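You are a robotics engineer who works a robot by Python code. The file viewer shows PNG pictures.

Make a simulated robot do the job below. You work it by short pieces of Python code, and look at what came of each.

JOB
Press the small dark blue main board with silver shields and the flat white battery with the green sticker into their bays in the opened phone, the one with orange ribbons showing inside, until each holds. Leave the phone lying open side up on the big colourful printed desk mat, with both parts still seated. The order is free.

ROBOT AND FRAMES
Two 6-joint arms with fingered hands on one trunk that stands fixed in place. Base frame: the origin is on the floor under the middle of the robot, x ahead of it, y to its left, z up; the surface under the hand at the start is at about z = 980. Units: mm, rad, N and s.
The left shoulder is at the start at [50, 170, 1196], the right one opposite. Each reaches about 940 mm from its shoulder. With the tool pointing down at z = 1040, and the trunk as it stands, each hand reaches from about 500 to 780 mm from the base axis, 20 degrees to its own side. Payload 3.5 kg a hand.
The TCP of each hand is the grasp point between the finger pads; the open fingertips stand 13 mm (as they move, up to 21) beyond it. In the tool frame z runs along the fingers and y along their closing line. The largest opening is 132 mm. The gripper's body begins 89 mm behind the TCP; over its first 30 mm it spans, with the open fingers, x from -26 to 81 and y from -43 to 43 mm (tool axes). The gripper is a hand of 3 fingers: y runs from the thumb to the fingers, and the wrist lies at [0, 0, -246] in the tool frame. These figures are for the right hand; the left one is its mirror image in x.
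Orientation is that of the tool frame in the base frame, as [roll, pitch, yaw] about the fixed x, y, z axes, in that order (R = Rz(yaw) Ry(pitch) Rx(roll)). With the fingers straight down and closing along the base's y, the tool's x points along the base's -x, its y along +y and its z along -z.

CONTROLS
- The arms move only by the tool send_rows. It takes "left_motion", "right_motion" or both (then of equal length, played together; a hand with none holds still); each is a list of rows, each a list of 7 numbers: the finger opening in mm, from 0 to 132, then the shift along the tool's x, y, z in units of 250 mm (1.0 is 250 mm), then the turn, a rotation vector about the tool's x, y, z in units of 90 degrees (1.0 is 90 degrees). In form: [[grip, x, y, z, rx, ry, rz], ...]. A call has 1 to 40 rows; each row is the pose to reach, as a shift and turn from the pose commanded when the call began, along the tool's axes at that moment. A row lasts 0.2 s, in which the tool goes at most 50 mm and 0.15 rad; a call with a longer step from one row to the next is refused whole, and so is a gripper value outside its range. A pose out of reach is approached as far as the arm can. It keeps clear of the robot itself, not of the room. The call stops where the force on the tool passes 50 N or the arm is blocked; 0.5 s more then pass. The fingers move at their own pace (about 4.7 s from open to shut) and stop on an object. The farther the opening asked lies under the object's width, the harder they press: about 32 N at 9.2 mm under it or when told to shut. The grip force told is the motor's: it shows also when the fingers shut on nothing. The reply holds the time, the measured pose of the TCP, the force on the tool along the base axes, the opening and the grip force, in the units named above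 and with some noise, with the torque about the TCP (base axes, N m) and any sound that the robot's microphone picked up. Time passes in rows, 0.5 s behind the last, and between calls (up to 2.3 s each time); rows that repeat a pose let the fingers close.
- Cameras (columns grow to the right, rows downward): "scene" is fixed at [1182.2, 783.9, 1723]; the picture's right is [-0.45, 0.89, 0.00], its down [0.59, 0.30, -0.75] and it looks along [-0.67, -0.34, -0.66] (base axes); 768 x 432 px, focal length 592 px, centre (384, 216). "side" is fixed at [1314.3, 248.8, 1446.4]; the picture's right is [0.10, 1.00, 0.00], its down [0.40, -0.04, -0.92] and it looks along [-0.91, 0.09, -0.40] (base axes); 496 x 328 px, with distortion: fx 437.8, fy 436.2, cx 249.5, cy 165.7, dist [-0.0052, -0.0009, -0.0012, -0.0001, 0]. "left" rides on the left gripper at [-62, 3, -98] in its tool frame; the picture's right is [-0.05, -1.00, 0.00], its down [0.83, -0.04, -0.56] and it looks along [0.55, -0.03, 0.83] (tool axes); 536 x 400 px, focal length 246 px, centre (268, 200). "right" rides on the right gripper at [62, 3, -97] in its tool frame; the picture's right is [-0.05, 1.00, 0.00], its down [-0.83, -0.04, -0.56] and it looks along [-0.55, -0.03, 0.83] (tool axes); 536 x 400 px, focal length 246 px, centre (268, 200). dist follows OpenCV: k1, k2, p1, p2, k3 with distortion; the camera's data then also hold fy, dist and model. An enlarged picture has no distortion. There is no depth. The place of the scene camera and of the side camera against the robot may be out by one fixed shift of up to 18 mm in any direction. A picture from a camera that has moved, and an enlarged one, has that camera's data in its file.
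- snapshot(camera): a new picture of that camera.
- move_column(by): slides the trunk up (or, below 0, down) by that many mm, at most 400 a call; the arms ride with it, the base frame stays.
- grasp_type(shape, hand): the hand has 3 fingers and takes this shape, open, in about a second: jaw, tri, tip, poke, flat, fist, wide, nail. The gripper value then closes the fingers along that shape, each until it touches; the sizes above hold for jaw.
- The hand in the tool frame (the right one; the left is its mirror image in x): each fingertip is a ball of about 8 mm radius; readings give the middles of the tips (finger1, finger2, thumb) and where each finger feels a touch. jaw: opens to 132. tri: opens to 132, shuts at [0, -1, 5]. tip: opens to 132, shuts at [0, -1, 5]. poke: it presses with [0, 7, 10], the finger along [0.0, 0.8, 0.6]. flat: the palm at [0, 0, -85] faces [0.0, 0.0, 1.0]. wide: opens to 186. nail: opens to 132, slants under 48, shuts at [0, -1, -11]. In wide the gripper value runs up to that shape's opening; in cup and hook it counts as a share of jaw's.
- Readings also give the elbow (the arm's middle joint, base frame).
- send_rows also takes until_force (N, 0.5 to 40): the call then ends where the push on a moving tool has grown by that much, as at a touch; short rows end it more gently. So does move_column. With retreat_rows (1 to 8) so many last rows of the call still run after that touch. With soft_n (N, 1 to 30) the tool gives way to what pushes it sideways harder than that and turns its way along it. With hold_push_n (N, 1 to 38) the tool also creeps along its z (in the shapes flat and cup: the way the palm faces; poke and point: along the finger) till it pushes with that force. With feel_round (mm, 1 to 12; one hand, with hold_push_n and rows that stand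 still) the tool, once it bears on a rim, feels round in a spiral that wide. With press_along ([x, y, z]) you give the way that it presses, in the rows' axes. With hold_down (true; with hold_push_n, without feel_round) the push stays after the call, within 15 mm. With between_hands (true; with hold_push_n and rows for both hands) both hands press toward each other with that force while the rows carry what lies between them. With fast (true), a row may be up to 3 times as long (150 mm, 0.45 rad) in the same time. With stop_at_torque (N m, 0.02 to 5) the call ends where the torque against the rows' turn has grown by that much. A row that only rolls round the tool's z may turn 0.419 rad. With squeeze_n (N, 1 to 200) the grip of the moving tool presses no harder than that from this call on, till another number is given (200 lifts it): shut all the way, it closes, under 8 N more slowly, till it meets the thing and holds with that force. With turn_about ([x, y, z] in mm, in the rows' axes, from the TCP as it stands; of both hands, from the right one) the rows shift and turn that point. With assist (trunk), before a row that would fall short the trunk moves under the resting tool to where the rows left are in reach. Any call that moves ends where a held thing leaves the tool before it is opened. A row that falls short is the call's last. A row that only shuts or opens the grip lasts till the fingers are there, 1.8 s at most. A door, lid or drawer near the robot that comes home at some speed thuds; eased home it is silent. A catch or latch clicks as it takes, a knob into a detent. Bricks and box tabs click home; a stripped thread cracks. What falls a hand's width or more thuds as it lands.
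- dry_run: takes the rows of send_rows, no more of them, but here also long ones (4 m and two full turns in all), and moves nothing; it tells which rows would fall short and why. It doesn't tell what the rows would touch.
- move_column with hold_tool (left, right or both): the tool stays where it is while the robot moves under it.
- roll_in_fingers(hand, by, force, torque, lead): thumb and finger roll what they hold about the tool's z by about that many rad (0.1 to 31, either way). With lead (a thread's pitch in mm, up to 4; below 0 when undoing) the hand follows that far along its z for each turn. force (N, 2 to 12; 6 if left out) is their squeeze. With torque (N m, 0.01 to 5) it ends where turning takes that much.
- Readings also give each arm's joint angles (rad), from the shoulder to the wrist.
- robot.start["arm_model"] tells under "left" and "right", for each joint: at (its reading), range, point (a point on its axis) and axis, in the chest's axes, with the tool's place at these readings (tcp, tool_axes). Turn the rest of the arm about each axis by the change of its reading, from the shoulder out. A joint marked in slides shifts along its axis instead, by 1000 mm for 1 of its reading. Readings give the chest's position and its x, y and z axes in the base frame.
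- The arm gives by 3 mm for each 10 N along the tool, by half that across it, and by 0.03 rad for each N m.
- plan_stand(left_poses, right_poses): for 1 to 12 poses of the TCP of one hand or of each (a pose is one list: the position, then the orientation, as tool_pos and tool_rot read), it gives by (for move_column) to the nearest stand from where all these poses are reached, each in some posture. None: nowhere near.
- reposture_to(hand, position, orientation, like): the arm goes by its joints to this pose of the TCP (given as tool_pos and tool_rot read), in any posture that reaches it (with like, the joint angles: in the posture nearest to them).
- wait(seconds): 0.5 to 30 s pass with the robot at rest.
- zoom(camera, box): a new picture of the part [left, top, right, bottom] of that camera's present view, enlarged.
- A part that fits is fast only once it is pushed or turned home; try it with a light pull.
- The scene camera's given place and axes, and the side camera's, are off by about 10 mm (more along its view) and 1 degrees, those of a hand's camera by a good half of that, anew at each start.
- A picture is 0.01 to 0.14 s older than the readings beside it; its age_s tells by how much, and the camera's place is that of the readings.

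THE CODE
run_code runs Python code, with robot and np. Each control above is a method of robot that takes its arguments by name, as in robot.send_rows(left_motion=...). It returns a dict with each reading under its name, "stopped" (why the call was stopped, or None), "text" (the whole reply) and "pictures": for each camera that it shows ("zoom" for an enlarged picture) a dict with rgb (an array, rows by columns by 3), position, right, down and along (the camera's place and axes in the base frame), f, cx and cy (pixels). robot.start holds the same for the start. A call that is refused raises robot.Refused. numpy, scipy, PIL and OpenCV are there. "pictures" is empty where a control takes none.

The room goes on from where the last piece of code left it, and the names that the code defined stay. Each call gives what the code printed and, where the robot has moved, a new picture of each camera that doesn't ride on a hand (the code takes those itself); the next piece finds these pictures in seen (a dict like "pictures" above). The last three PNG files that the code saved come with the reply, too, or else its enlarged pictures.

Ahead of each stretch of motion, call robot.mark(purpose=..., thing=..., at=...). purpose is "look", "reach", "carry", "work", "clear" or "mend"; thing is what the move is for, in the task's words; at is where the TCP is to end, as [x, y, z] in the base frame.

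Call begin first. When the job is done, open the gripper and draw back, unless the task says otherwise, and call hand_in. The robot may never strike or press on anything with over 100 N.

Request:
begin()

```text
The code runs in /workdir/runs/start0.
time_s: 0.0
left_tool_pos: [374.0, 556.8, 1131.4]
left_tool_rot: [-3.141, 0.001, -3.14]
left_contact_force: [0.0, 0.3, -0.7]
left_ft_torque: [-0.03, -0.01, 0.02]
left_grip_width: 131.9
left_grip_force: 0.1
left_shape: jaw
left_fingertips: [[-11.4, 74.2, 5.1], [12.7, 73.7, 4.8], [0.2, -74.7, 4.2]]
left_joint angles: [0.871, 1.92, 0.0, 0.115, 0.0, -1.92, 0.7]
left_elbow: [312.8, 485.5, 1346.2]
right_tool_pos: [669.8, 35.2, 1132.5]
right_tool_rot: [3.14, 0.0, 3.139]
right_contact_force: [0.1, -0.9, -0.4]
right_ft_torque: [-0.03, 0.01, 0.01]
right_grip_width: 131.9
right_grip_force: 0.0
right_shape: jaw
right_fingertips: [[11.8, 72.9, 5.4], [-11.6, 73.8, 5.0], [-0.5, -75.0, 3.7]]
right_joint angles: [-0.318, 1.845, 0.0, 0.258, 0.0, -1.845, -1.253]
right_elbow: [577.9, 4.8, 1352.1]
trunk travel left (down, up): [-681.0, 29.0]
chest position: [-0.4, 0.5, 1195.5]
chest axes: [[1.0, 0.0004, -0.0001], [-0.0004, 1.0, -0.0007], [0.0001, 0.0007, 1.0]]
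at 0 s; pictures: scene, side
```

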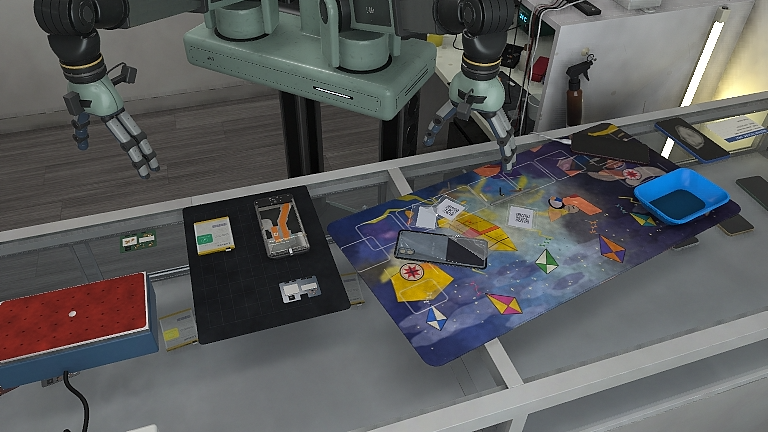

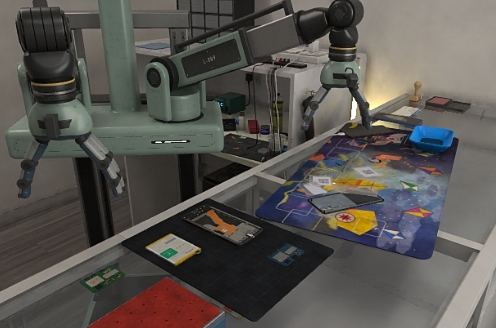

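```python
print(robot.start.keys())
print(robot.start['arm_model'])
for k,p in robot.start['pictures'].items():
    print(k,{a:b for a,b in p.items() if a!='rgb'})
z1=robot.zoom(camera='scene',box=[170,170,370,350])
z2=robot.zoom(camera='side',box=[120,180,340,328])
z3=robot.zoom(camera='scene',box=[230,180,330,270])
for z in (z1,z2,z3):
    p=z['pictures']['zoom'];print(p['rgb'].shape,{a:b for a,b in p.items() if a!='rgb'})
```

```text
dict_keys(['stopped', 'text', 'time_s', 'left_tool_pos', 'left_tool_rot', 'left_contact_force', 'left_ft_torque', 'left_grip_width', 'left_grip_force', 'left_shape', 'left_fingertips', 'left_joint angles', 'left_elbow', 'right_tool_pos', 'right_tool_rot', 'right_contact_force', 'right_ft_torque', 'right_grip_width', 'right_grip_force', 'right_shape', 'right_fingertips', 'right_joint angles', 'right_elbow', 'trunk travel left (down, up)', 'chest position', 'chest axes', 'pictures', 'arm_model'])
{'left': {'at': [0.87092, 1.92021, 0.00017, 0.11589, 0.00017, -1.92004, 0.70058], 'range': [[-1.8675, 1.8675], [0.66323, 2.40855], [0.0, 0.0], [0.0, 0.27925], [-2.86234, 2.86234], [-2.00713, 2.00713], [-3.00197, 3.00197]], 'point': [[49.9, 169.3, -129.2], [49.9, 169.2, 0.8], [231.5, 384.7, 103.7], [313.7, 482.3, 150.3], [313.7, 482.3, 150.3], [374.2, 554.1, 184.5], [374.2, 554.2, 119.5]], 'axis': [[-0.0001, -0.0007, 1.0], [0.7649, -0.6441, -0.0004], [0.0, 0.0, 0.0], [0.6052, 0.7184, 0.3429], [-0.6052, -0.7184, -0.3429], [0.7649, -0.6442, -0.0002], [-0.0004, -0.0007, 1.0]], 'slides': [False, False, False, True, False, False, False], 'tcp': [374.3, 554.3, -61.8], 'tool_axes': [[-1.0, -0.0006, -0.0004], [-0.0006, 1.0, 0.0007], [0.0004, 0.0007, -1.0]]}, 'right': {'at': [-0.31782, 1.84516, 0.0, 0.25744, 0.0, -1.84499, -1.25332], 'range': [[-1.8675, 1.8675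], [0.66323, 2.40855], [0.0, 0.0], [0.0, 0.27925], [-2.86234, 2.86234], [-2.00713, 2.00713], [-3.00197, 3.00197]], 'point': [[49.9, -170.7, -129.4], [49.9, -170.8, 0.6], [324.2, -80.7, 81.9], [578.0, 2.8, 157.2], [578.0, 2.8, 157.2], [669.4, 32.8, 184.3], [669.4, 32.9, 119.3]], 'axis': [[0.0001, 0.0007, -1.0], [0.3124, -0.9499, -0.0006], [0.0, 0.0, 0.0], [0.9144, 0.3006, 0.2712], [0.9144, 0.3006, 0.2712], [0.3124, -0.9499, -0.0006], [0.0002, 0.0007, -1.0]], 'slides': [False, False, False, True, False, False, False], 'tcp': [669.5, 33.0, -62.0], 'tool_axes': [[-1.0, -0.0003, -0.0002], [-0.0003, 1.0, 0.0007], [0.0002, 0.0007, -1.0]]}}
scene {'position': array([1182.2,  783.9, 1723. ]), 'right': array([-0.454,  0.891,  0.   ]), 'down': array([ 0.59  ,  0.3006, -0.7494]), 'along': array([-0.6677, -0.3402, -0.6621]), 'f': 591.7, 'cx': 384.0, 'cy': 216.0, 'age_s': 0.044}
right {'position': array([ 608. ,   37.9, 1229. ]), 'right': array([ 0.0517,  0.9987, -0.0011]), 'down': array([ 0.83  , -0.0424,  0.5561]), 'along': array([ 0.5554, -0.0296, -0.8311]), 'f': 246.2, 'cx': 268.0, 'cy': 200.0, 'age_s': 0.036}
left {'position': array([ 435.5,  558.7, 1228.9]), 'right': array([ 0.053 , -0.9986, -0.    ]), 'down': array([-0.8306, -0.0442,  0.5551]), 'along': array([-0.5544, -0.0294, -0.8317]), 'f': 246.2, 'cx': 268.0, 'cy': 200.0, 'age_s': 0.034}
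side {'position': array([1314.3,  248.8, 1446.4]), 'right': array([0.0985, 0.9951, 0.    ]), 'down': array([ 0.4014, -0.0397, -0.9151]), 'along': array([-0.9106,  0.0901, -0.4033]), 'f': 437.8, 'cx': 249.5, 'cy': 165.7, 'fy': 436.2, 'dist': array([-0.0052, -0.0009, -0.0012, -0.0001,  0.    ]), 'model': 'radial', 'age_s': 0.021}
(432, 768, 3) {'position': array([1182.2,  783.9, 1723. ]), 'right': array([-0.454,  0.891,  0.   ]), 'down': array([ 0.59  ,  0.3006, -0.7494]), 'along': array([-0.6677, -0.3402, -0.6621]), 'f': 1420.2, 'cx': 657.6, 'cy': 110.4, 'age_s': 0.044}
(324, 496, 3) {'position': array([1314.3,  248.8, 1446.4]), 'right': array([0.0985, 0.9951, 0.    ]), 'down': array([ 0.4014, -0.0397, -0.9151]), 'along': array([-0.9106,  0.0901, -0.4033]), 'f': 952.7, 'cx': 290.3, 'cy': -31.3, 'age_s': 0.021}
(432, 768, 3) {'position': array([1182.2,  783.9, 1723. ]), 'right': array([-0.454,  0.891,  0.   ]), 'down': array([ 0.59  ,  0.3006, -0.7494]), 'along': array([-0.6677, -0.3402, -0.6621]), 'f': 2840.4, 'cx': 883.2, 'cy': 172.8, 'age_s': 0.044}
at 0 s; pictures: 002_zoom.png, 003_zoom.png, 004_zoom.png
```

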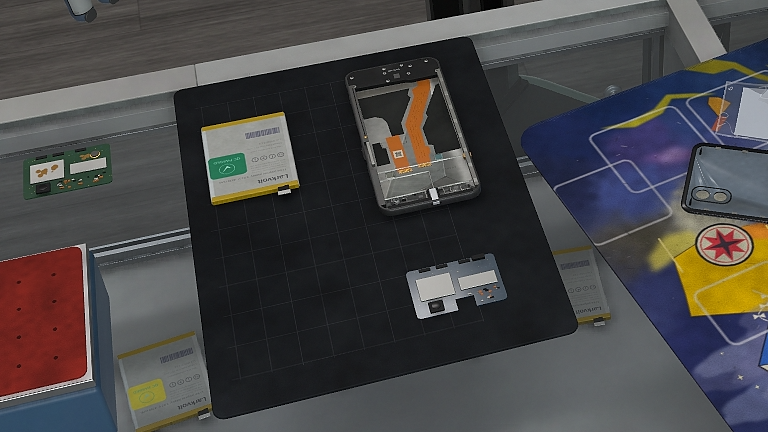

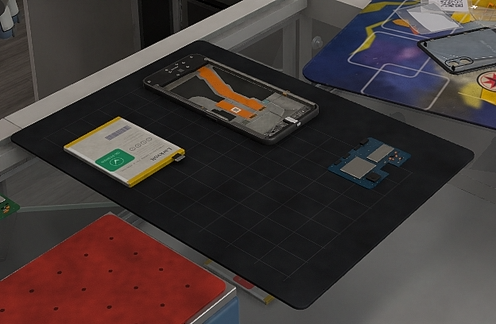

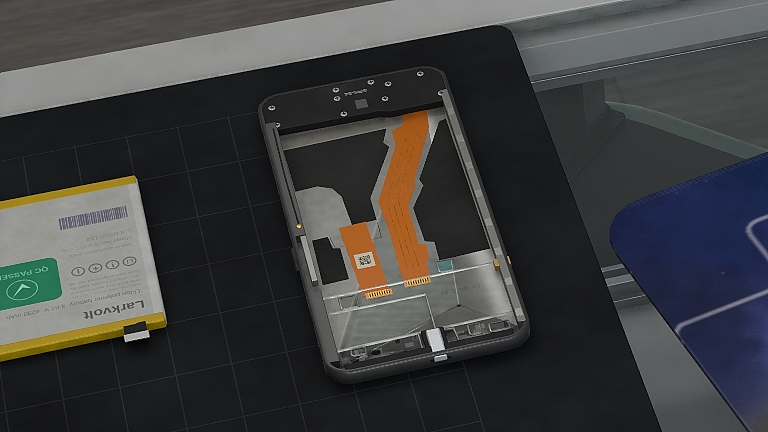

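```python
from PIL import Image
import cv2
def save(p,name,scale=1):
    im=Image.fromarray(p['rgb'])
    if scale!=1: im=im.resize((int(im.width*scale),int(im.height*scale)),Image.LANCZOS)
    im.save(name)
def Z(cam,box,name=None,scale=1):
    p=robot.zoom(camera=cam,box=box)['pictures']['zoom']
    if name: save(p,name,scale)
    return p
def S(cam,name=None,scale=1):
    p=robot.snapshot(camera=cam)['pictures'][cam]
    if name: save(p,name,scale)
    return p
r0=S('right','r0.png',2)
l0=S('left','l0.png',2)
zb=Z('scene',[260,265,340,310],'zb.png')
```

```text
at 0 s; pictures: r0.png, l0.png, zb.png
```

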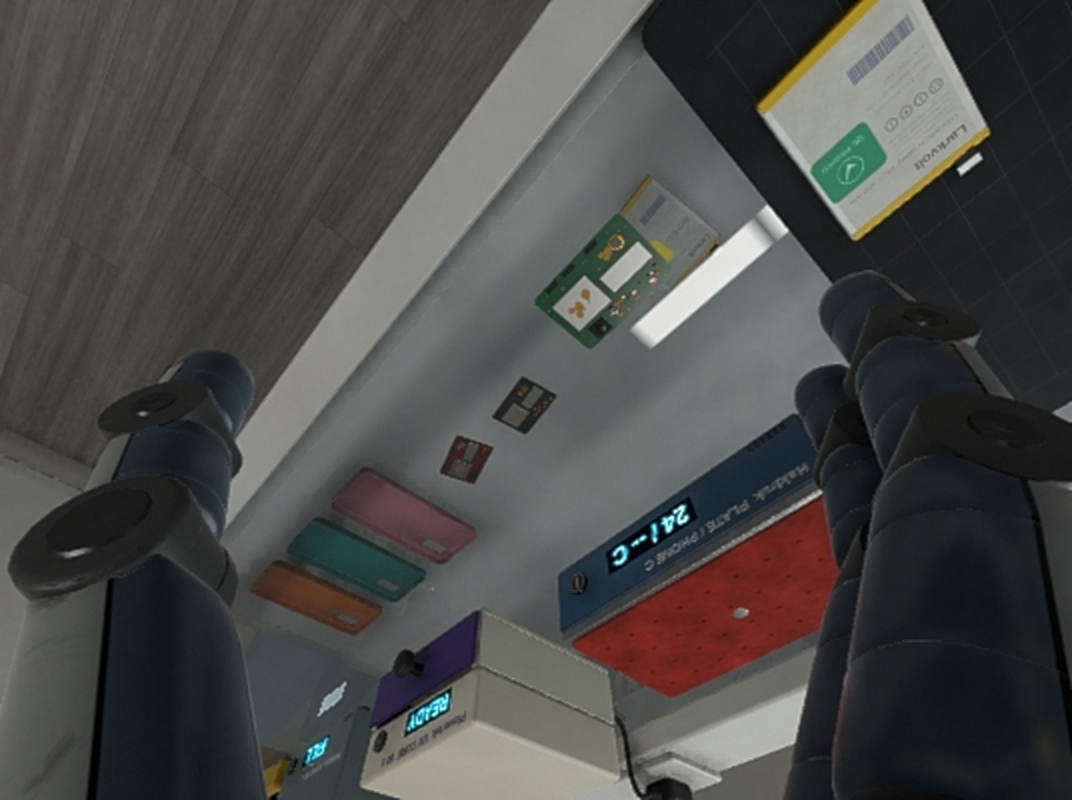

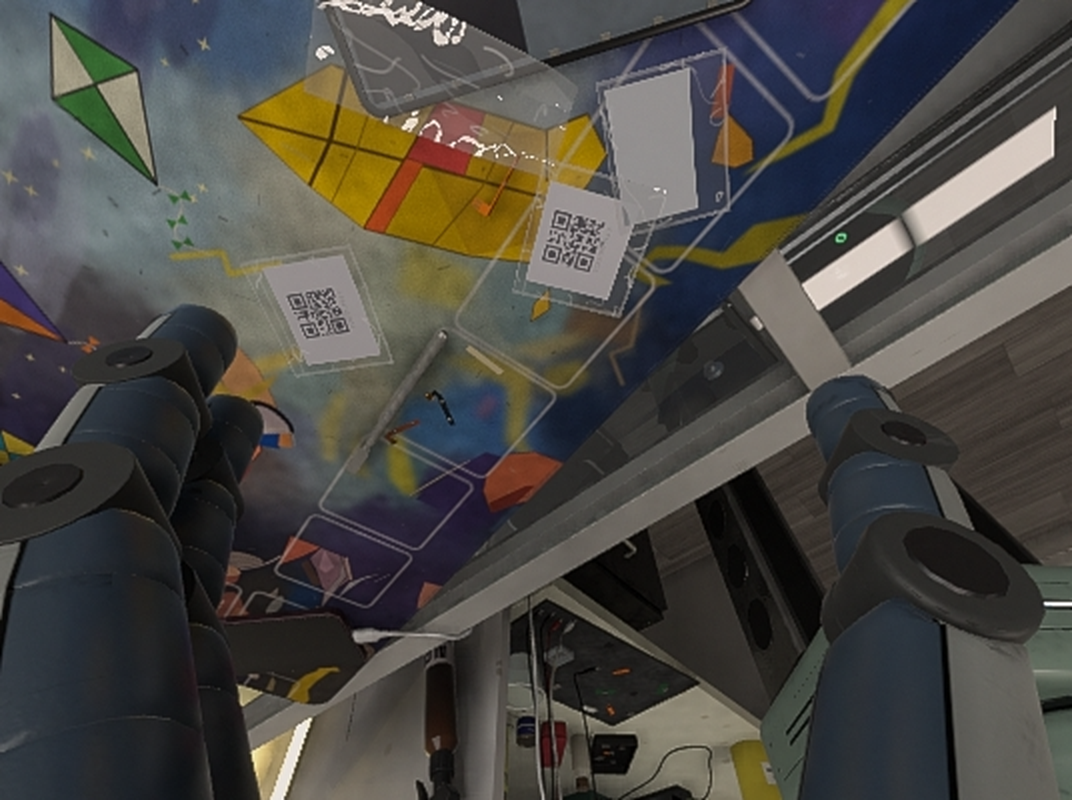

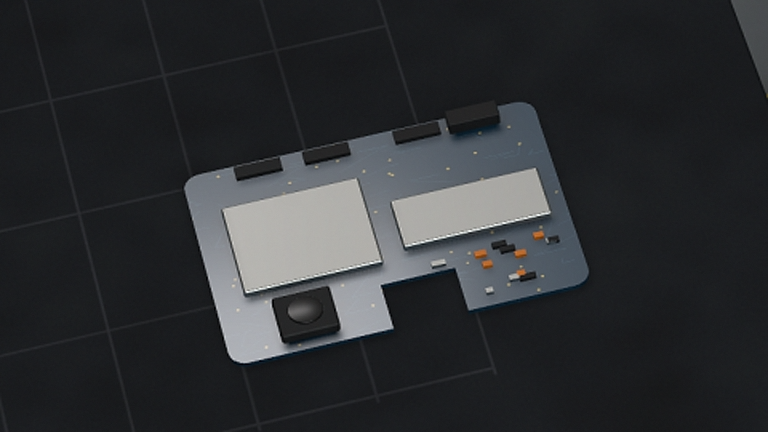

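```python
zp=Z('scene',[222,190,342,262],'zp.png',2)
zps=Z('side',[180,198,270,250],'zps.png',3)
zbt=Z('scene',[172,212,256,260],'zbt.png',2)
for p in (zp,zps,zbt,zb): print(p['rgb'].shape,p['f'],p['cx'],p['cy'])
```

```text
(432, 768, 3) 3550.5 996.0 156.0
(324, 496, 3) 2411.3 382.9 -160.5
(432, 768, 3) 5325.7 1914.0 36.0
(432, 768, 3) 5680.8 1190.4 -470.4
at 0 s; pictures: zp.png, zps.png, zbt.png
```

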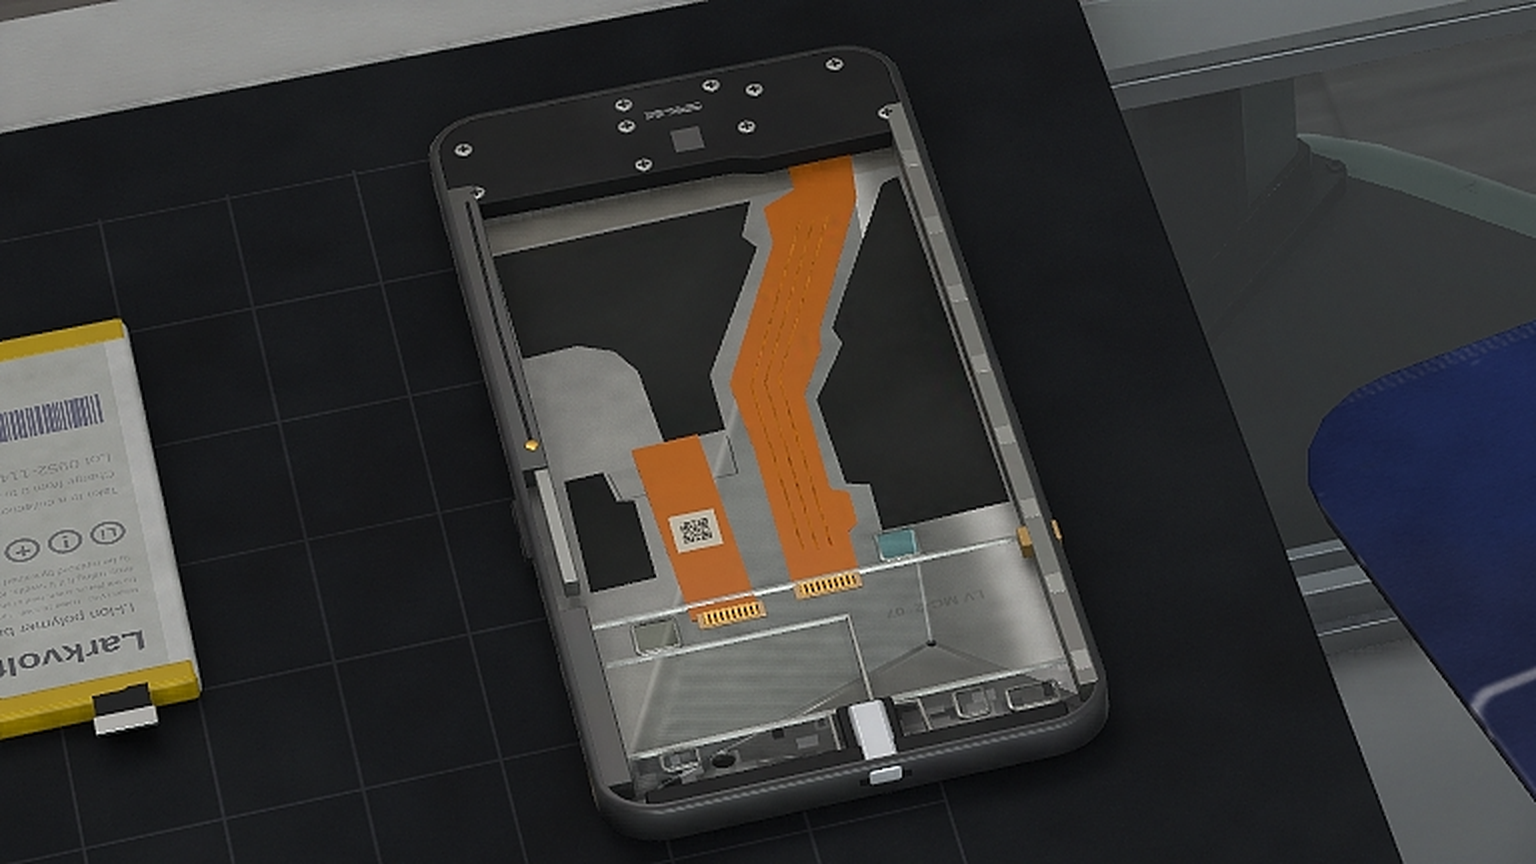

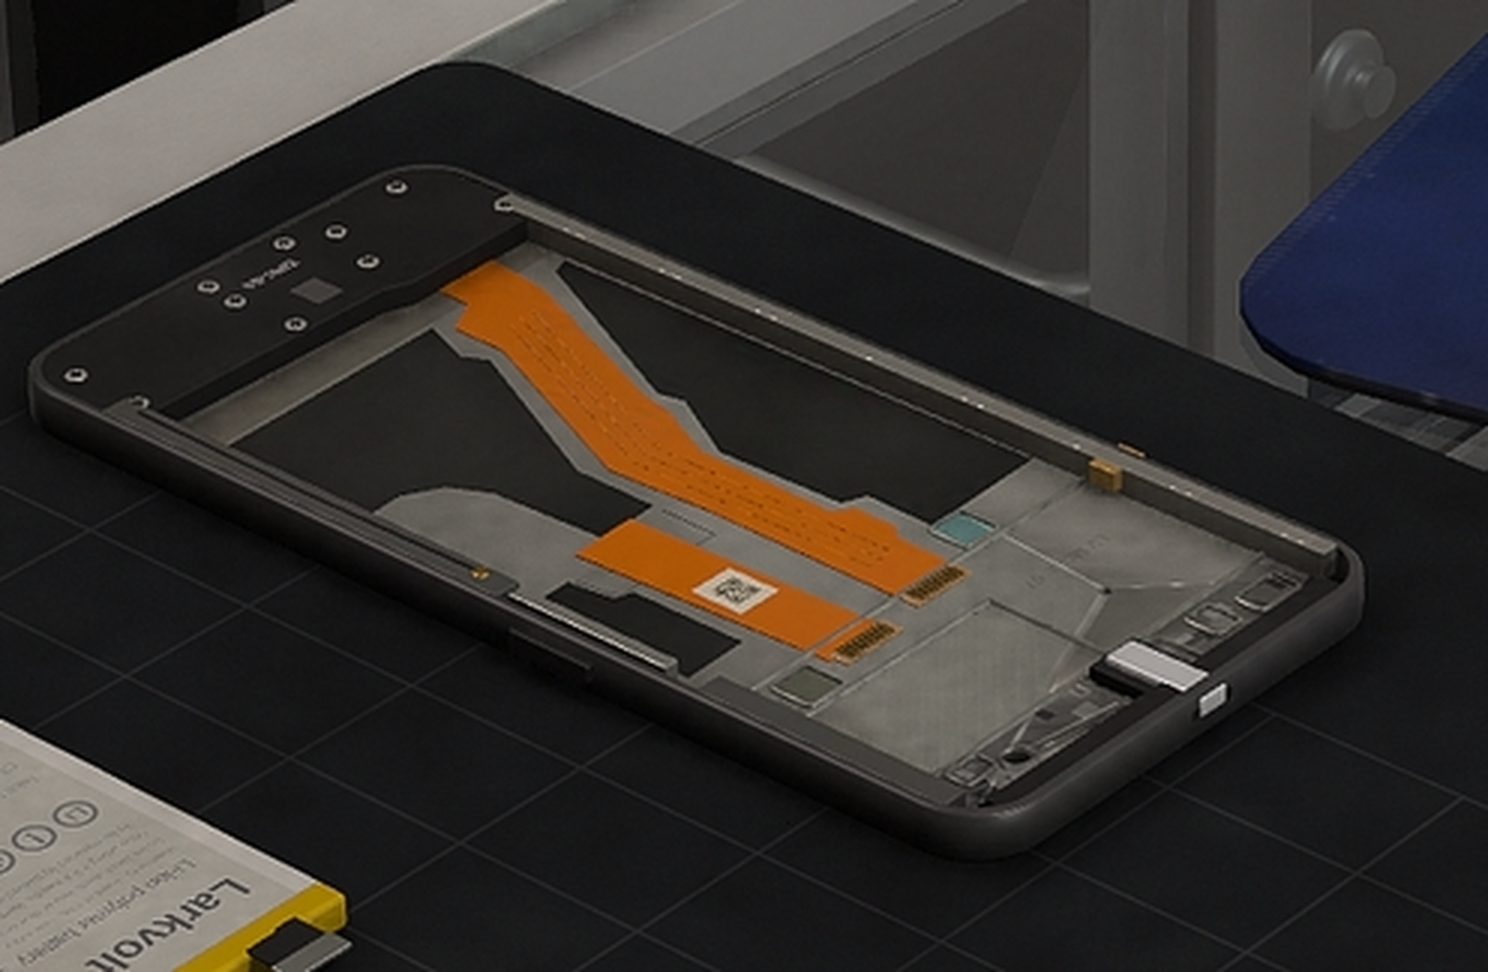

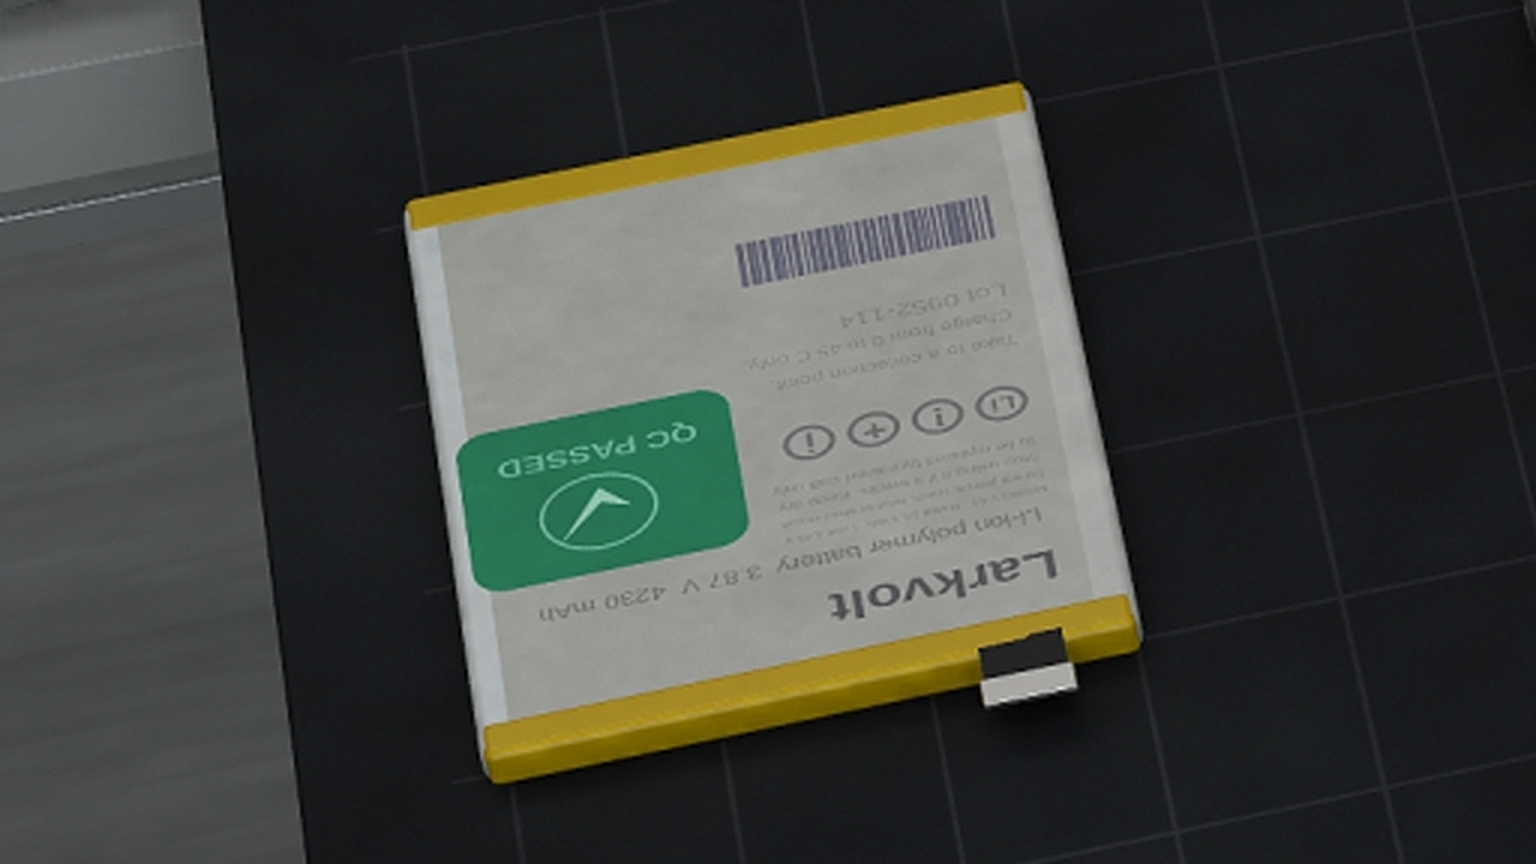

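```python
from scipy.spatial.transform import Rotation as Rot
from scipy.optimize import least_squares
np.set_printoptions(precision=2,suppress=True,linewidth=150)
def ray(p,u,v,s=1):
    u=u/s;v=v/s
    d=p['along']+p['right']*(u-p['cx'])/p['f']+p['down']*(v-p['cy'])/p.get('fy',p['f'])
    return np.array(p['position'],float),d/np.linalg.norm(d)
def onz(p,u,v,z,s=1):
    o,d=ray(p,u,v,s);return o+d*(z-o[2])/d[2]
def tri(rs):
    A=np.zeros((3,3));b=np.zeros(3)
    for o,d in rs:
        M=np.eye(3)-np.outer(d,d);A+=M;b+=M@o
    x=np.linalg.solve(A,b)
    return x,[np.linalg.norm(np.cross(x-o,d)) for o,d in rs]
def proj(p,X,s=1):
    d=np.array(X)-p['position'];z=d@p['along']
    return np.stack([p['cx']+p['f']*(d@p['right'])/z,p['cy']+p.get('fy',p['f'])*(d@p['down'])/z],-1)*s
pts={'s1':((463,150),(76,375)),'s2':((834,64),(396,187)),'s3':((643,165),(295,324)),'s4':((746,127),(368,261)),'gold':((531,445),(480,574)),'qr':((696,530),(735,591)),'dot':((931,643),(1107,591)),'teal':((897,544),(963,529)),'hole':((723,760),(1016,755)),'clip':((873,728),(1155,662))}
for k,(a,b) in pts.items():
    print(k,*tri([ray(zp,*a,2),ray(zps,*b,3)]), onz(zp,*a,985,2))
for a,b in [((408,201),(757,107)),((484,752),(853,238)),((1134,617),(990,130))]:
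    print(*tri([ray(zbt,*a,2),ray(r0,*b,2)]),onz(zbt,*a,987,2),onz(r0,*b,987,2))
zbs=Z('side',[250,230,330,282],'zbs.png',3)
zbts=Z('side',[135,222,215,274],'zbts.png',3)
zr0=Z('right',[350,0,536,139],'zr0.png',2)
```

```text
s1 [ 539.    190.44 1002.32] [np.float64(7.74061228520221), np.float64(7.740612285202182)] [514.68 167.29 985.  ]
s2 [ 494.09  229.33 1001.34] [np.float64(7.689907829120555), np.float64(7.689907829120724)] [469.33 208.29 985.  ]
s3 [ 528.53  216.88 1001.72] [np.float64(7.57267590965753), np.float64(7.5726759096574865)] [504.6 195.3 985. ]
s4 [ 513.46  225.83 1001.58] [np.float64(7.582975729586943), np.float64(7.582975729586946)] [489.18 204.63 985.  ]
gold [ 589.17  238.97 1001.78] [np.float64(7.1494965463920535), np.float64(7.149496546391969)] [567.42 218.63 985.  ]
qr [589.97 268.49 997.93] [np.float64(6.932511535983686), np.float64(6.932511535983532)] [571.72 252.21 985.  ]
dot [593.32 311.8  997.02] [np.float64(6.6184102452142985), np.float64(6.618410245214258)] [576.2  297.59 985.  ]
teal [578.28 296.04 997.28] [np.float64(6.7597974403844985), np.float64(6.759797440384558)] [560.47 281.1  985.  ]
hole [627.04 298.51 997.28] [np.float64(6.403867762935619), np.float64(6.403867762935652)] [610.69 284.05 985.  ]
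clip [613.72 315.55 999.79] [np.float64(6.285001557026365), np.float64(6.285001557026313)] [595.15 299.92 985.  ]
[ 627.95  120.44 1005.89] [np.float64(4.490303725332532), np.float64(4.490303725332417)] [617.7  101.12 987.  ] [625.64 130.3  987.  ]
[ 682.54  175.64 1001.46] [np.float64(4.7388899474733135), np.float64(4.738889947473246)] [676.81 161.11 987.  ] [683.27 187.5  987.  ]
[ 640.38  218.29 1001.77] [np.float64(3.4756993771422375), np.float64(3.4756993771424565)] [632.98 205.8  987.  ] [639.49 232.53 987.  ]
at 0 s; pictures: zbs.png, zbts.png, zr0.png
```

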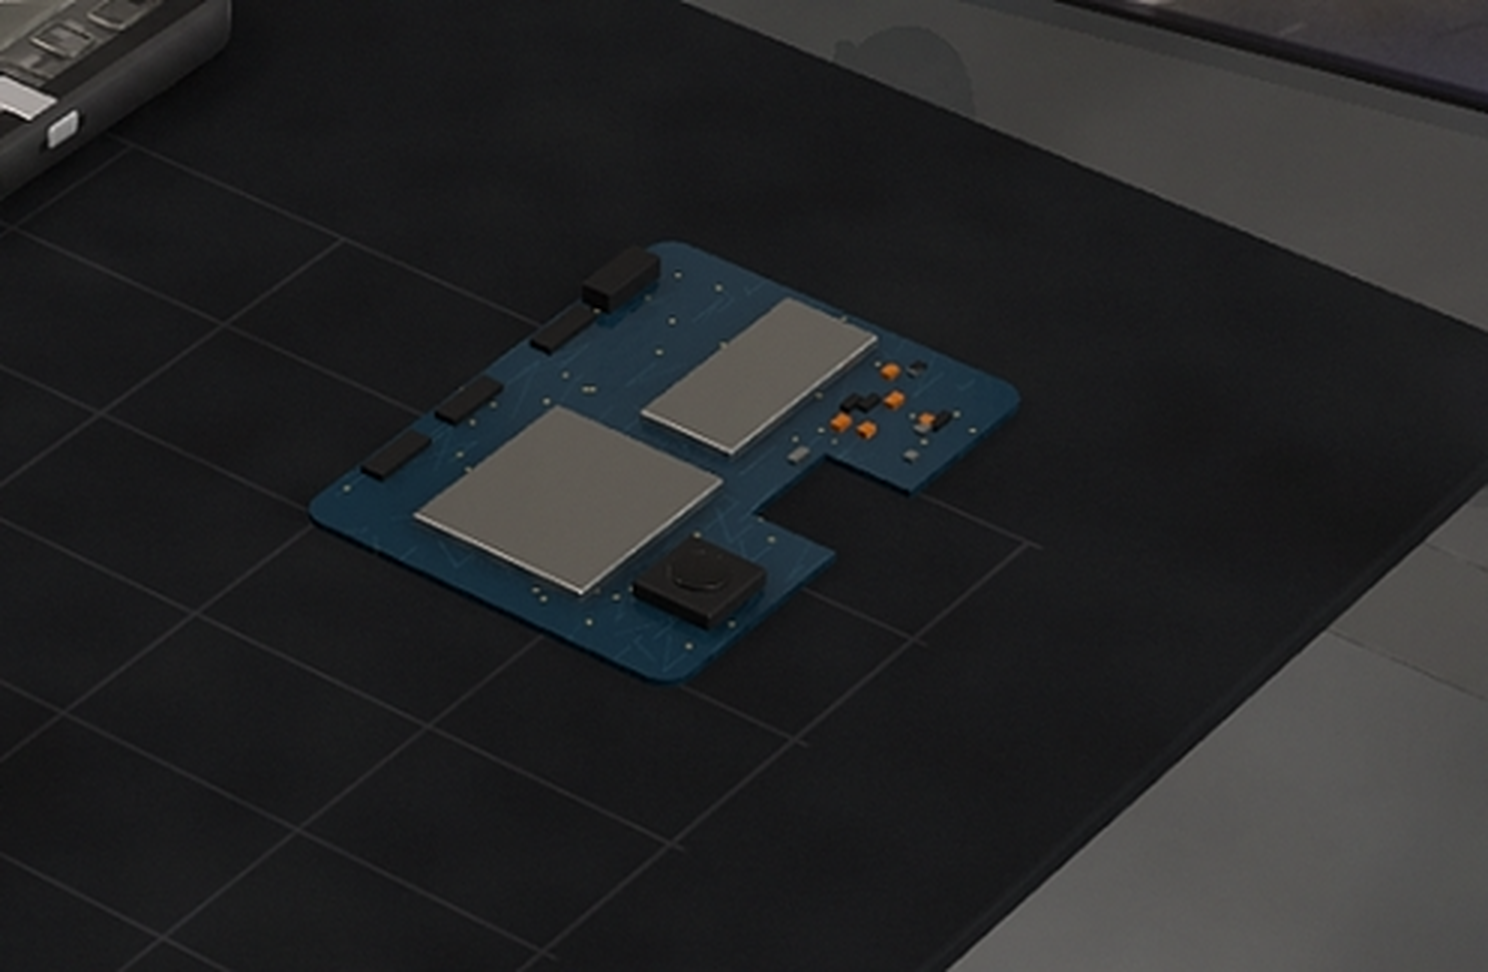

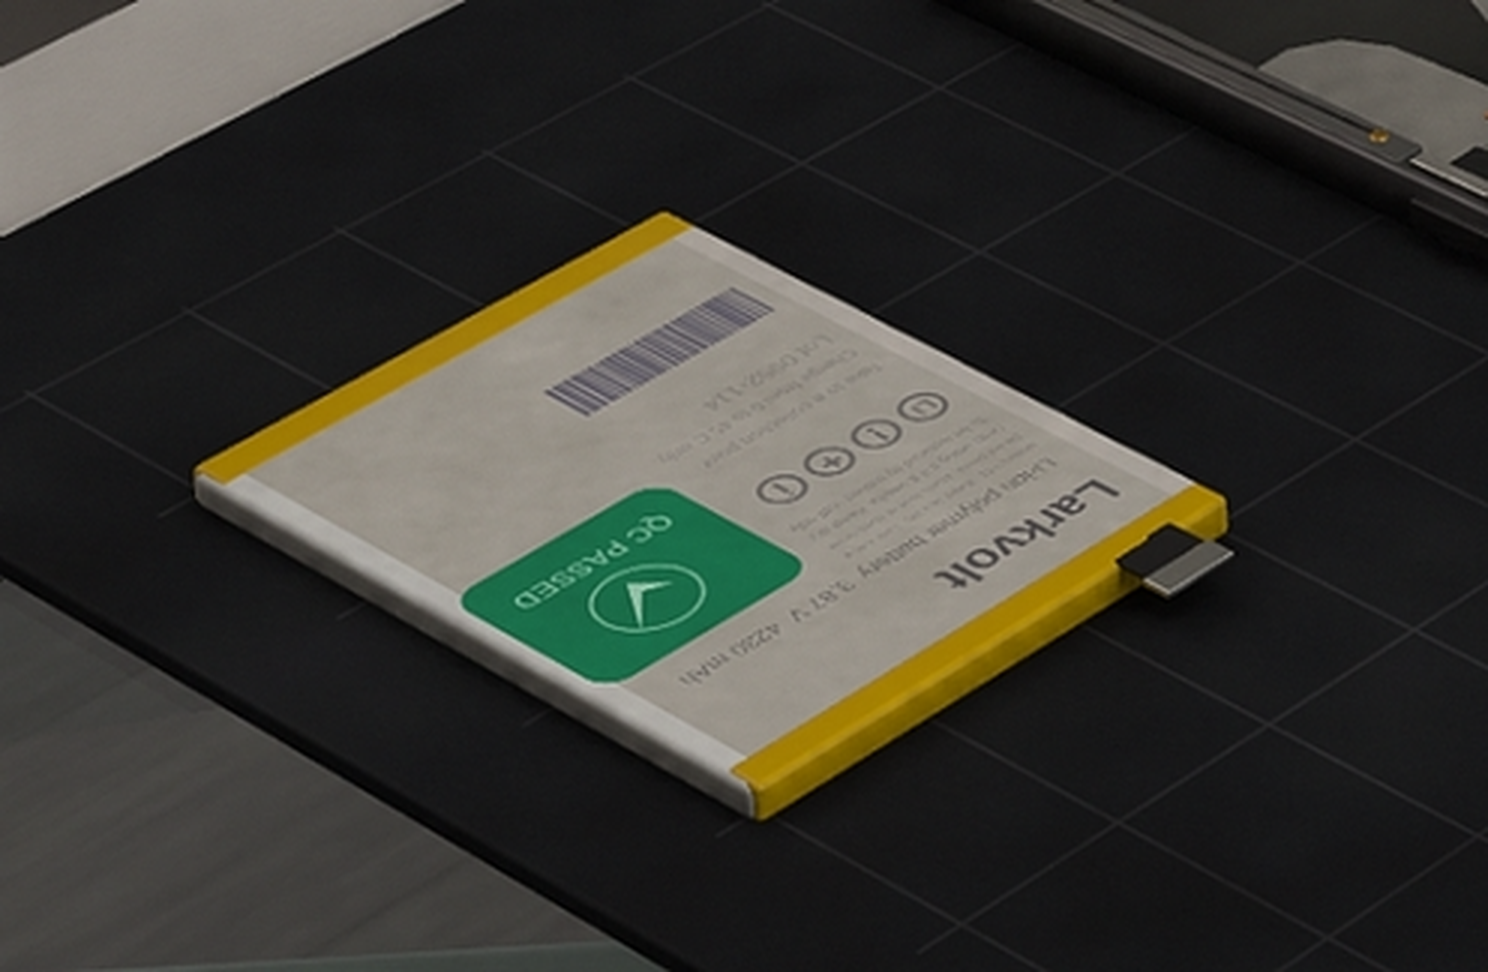

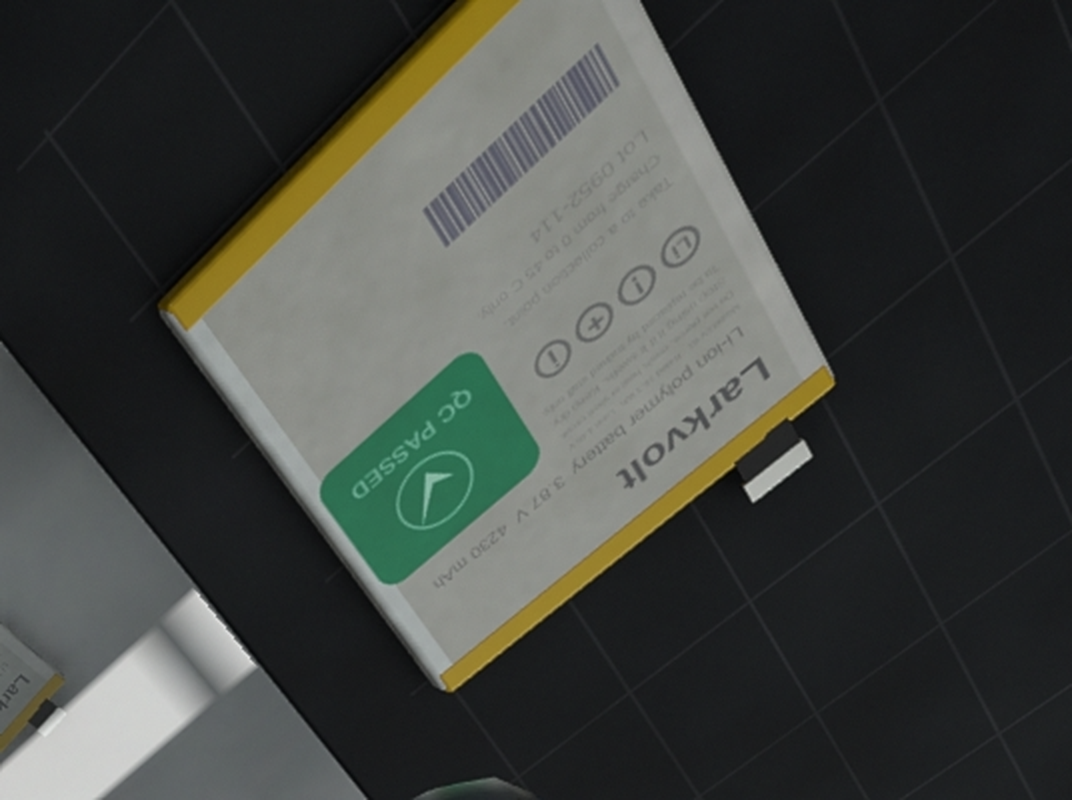

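```python
import time
SIZE={'scene':(768,432),'side':(496,324),'left':(536,400),'right':(536,400)}
def mosaic(cam,box,k=6,n=1):
    W,H=SIZE[cam];tw,th=W/k,H/k
    l,t,r,b=box
    nx=max(1,int(np.ceil((r-l-4)/(tw-4))));ny=max(1,int(np.ceil((b-t-4)/(th-4))))
    xs=np.linspace(l,r-tw,nx) if nx>1 else [np.clip((l+r-tw)/2,0,W-tw)]
    ys=np.linspace(t,b-th,ny) if ny>1 else [np.clip((t+b-th)/2,0,H-th)]
    p0=robot.start['pictures'][cam]
    f=p0['f']*k;cx=(p0['cx']-l)*k;cy=(p0['cy']-t)*k
    w,h=int((r-l)*k),int((b-t)*k)
    acc=np.zeros((h,w,3),np.float32);wt=np.zeros((h,w),np.float32);ps=[]
    for x in xs:
        for y in ys:
            for _ in range(n):
                p=Z(cam,[int(round(x)),int(round(y)),int(round(x+tw)),int(round(y+th))]);ps.append(p)
                s=f/p['f']
                M=np.array([[s,0,cx-s*(p['cx']-.5)-.5],[0,s,cy-s*(p['cy']-.5)-.5]])
                m=np.zeros(p['rgb'].shape[:2],np.float32);m[2:-2,2:-2]=1
                m=cv2.warpAffine(m,M,(w,h))
                acc+=cv2.warpAffine(p['rgb'].astype(np.float32),M,(w,h),flags=cv2.INTER_CUBIC,borderMode=cv2.BORDER_REPLICATE)*m[...,None];wt+=m
    out={a:np.mean([p[a] for p in ps],0) for a in ('position','right','down','along')}
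    out.update(f=f,cx=cx,cy=cy,rgb=np.clip(acc/np.maximum(wt,1e-6)[...,None],0,255).astype(np.uint8),cam=cam)
    return out
t0=time.time()
MS=mosaic('scene',[175,178,360,350],6,2)
MD=mosaic('side',[115,192,340,326],6,2)
MR=mosaic('right',[310,0,536,210],3,1)
print(time.time()-t0)
def rect(p,O,ex,ey,xr,yr,res):
    # picture columns along ex, rows along ey
    xs=np.arange(xr[0],xr[1],res)+res/2;ys=np.arange(yr[0],yr[1],res)+res/2
    X=np.array(O)+xs[None,:,None]*np.array(ex)+ys[:,None,None]*np.array(ey)
    uv=(proj(p,X)-.5).astype(np.float32)
    return cv2.remap(p['rgb'],uv[...,0],uv[...,1],cv2.INTER_CUBIC)
def gam(im,g=0.55): return (255*(im/255.)**g).astype(np.uint8)
a0=np.array([1,1,0])/2**.5;b0=np.array([-1,1,0])/2**.5
for n,p in (('a',MS),('b',MD),('c',MR)):
    Image.fromarray(gam(rect(p,[620,250,983],b0,a0,(-170,170),(-170,210),.35))).save(n+'.png')
```

```text
13.756167888641357
at 0 s; pictures: a.png, b.png, c.png
```

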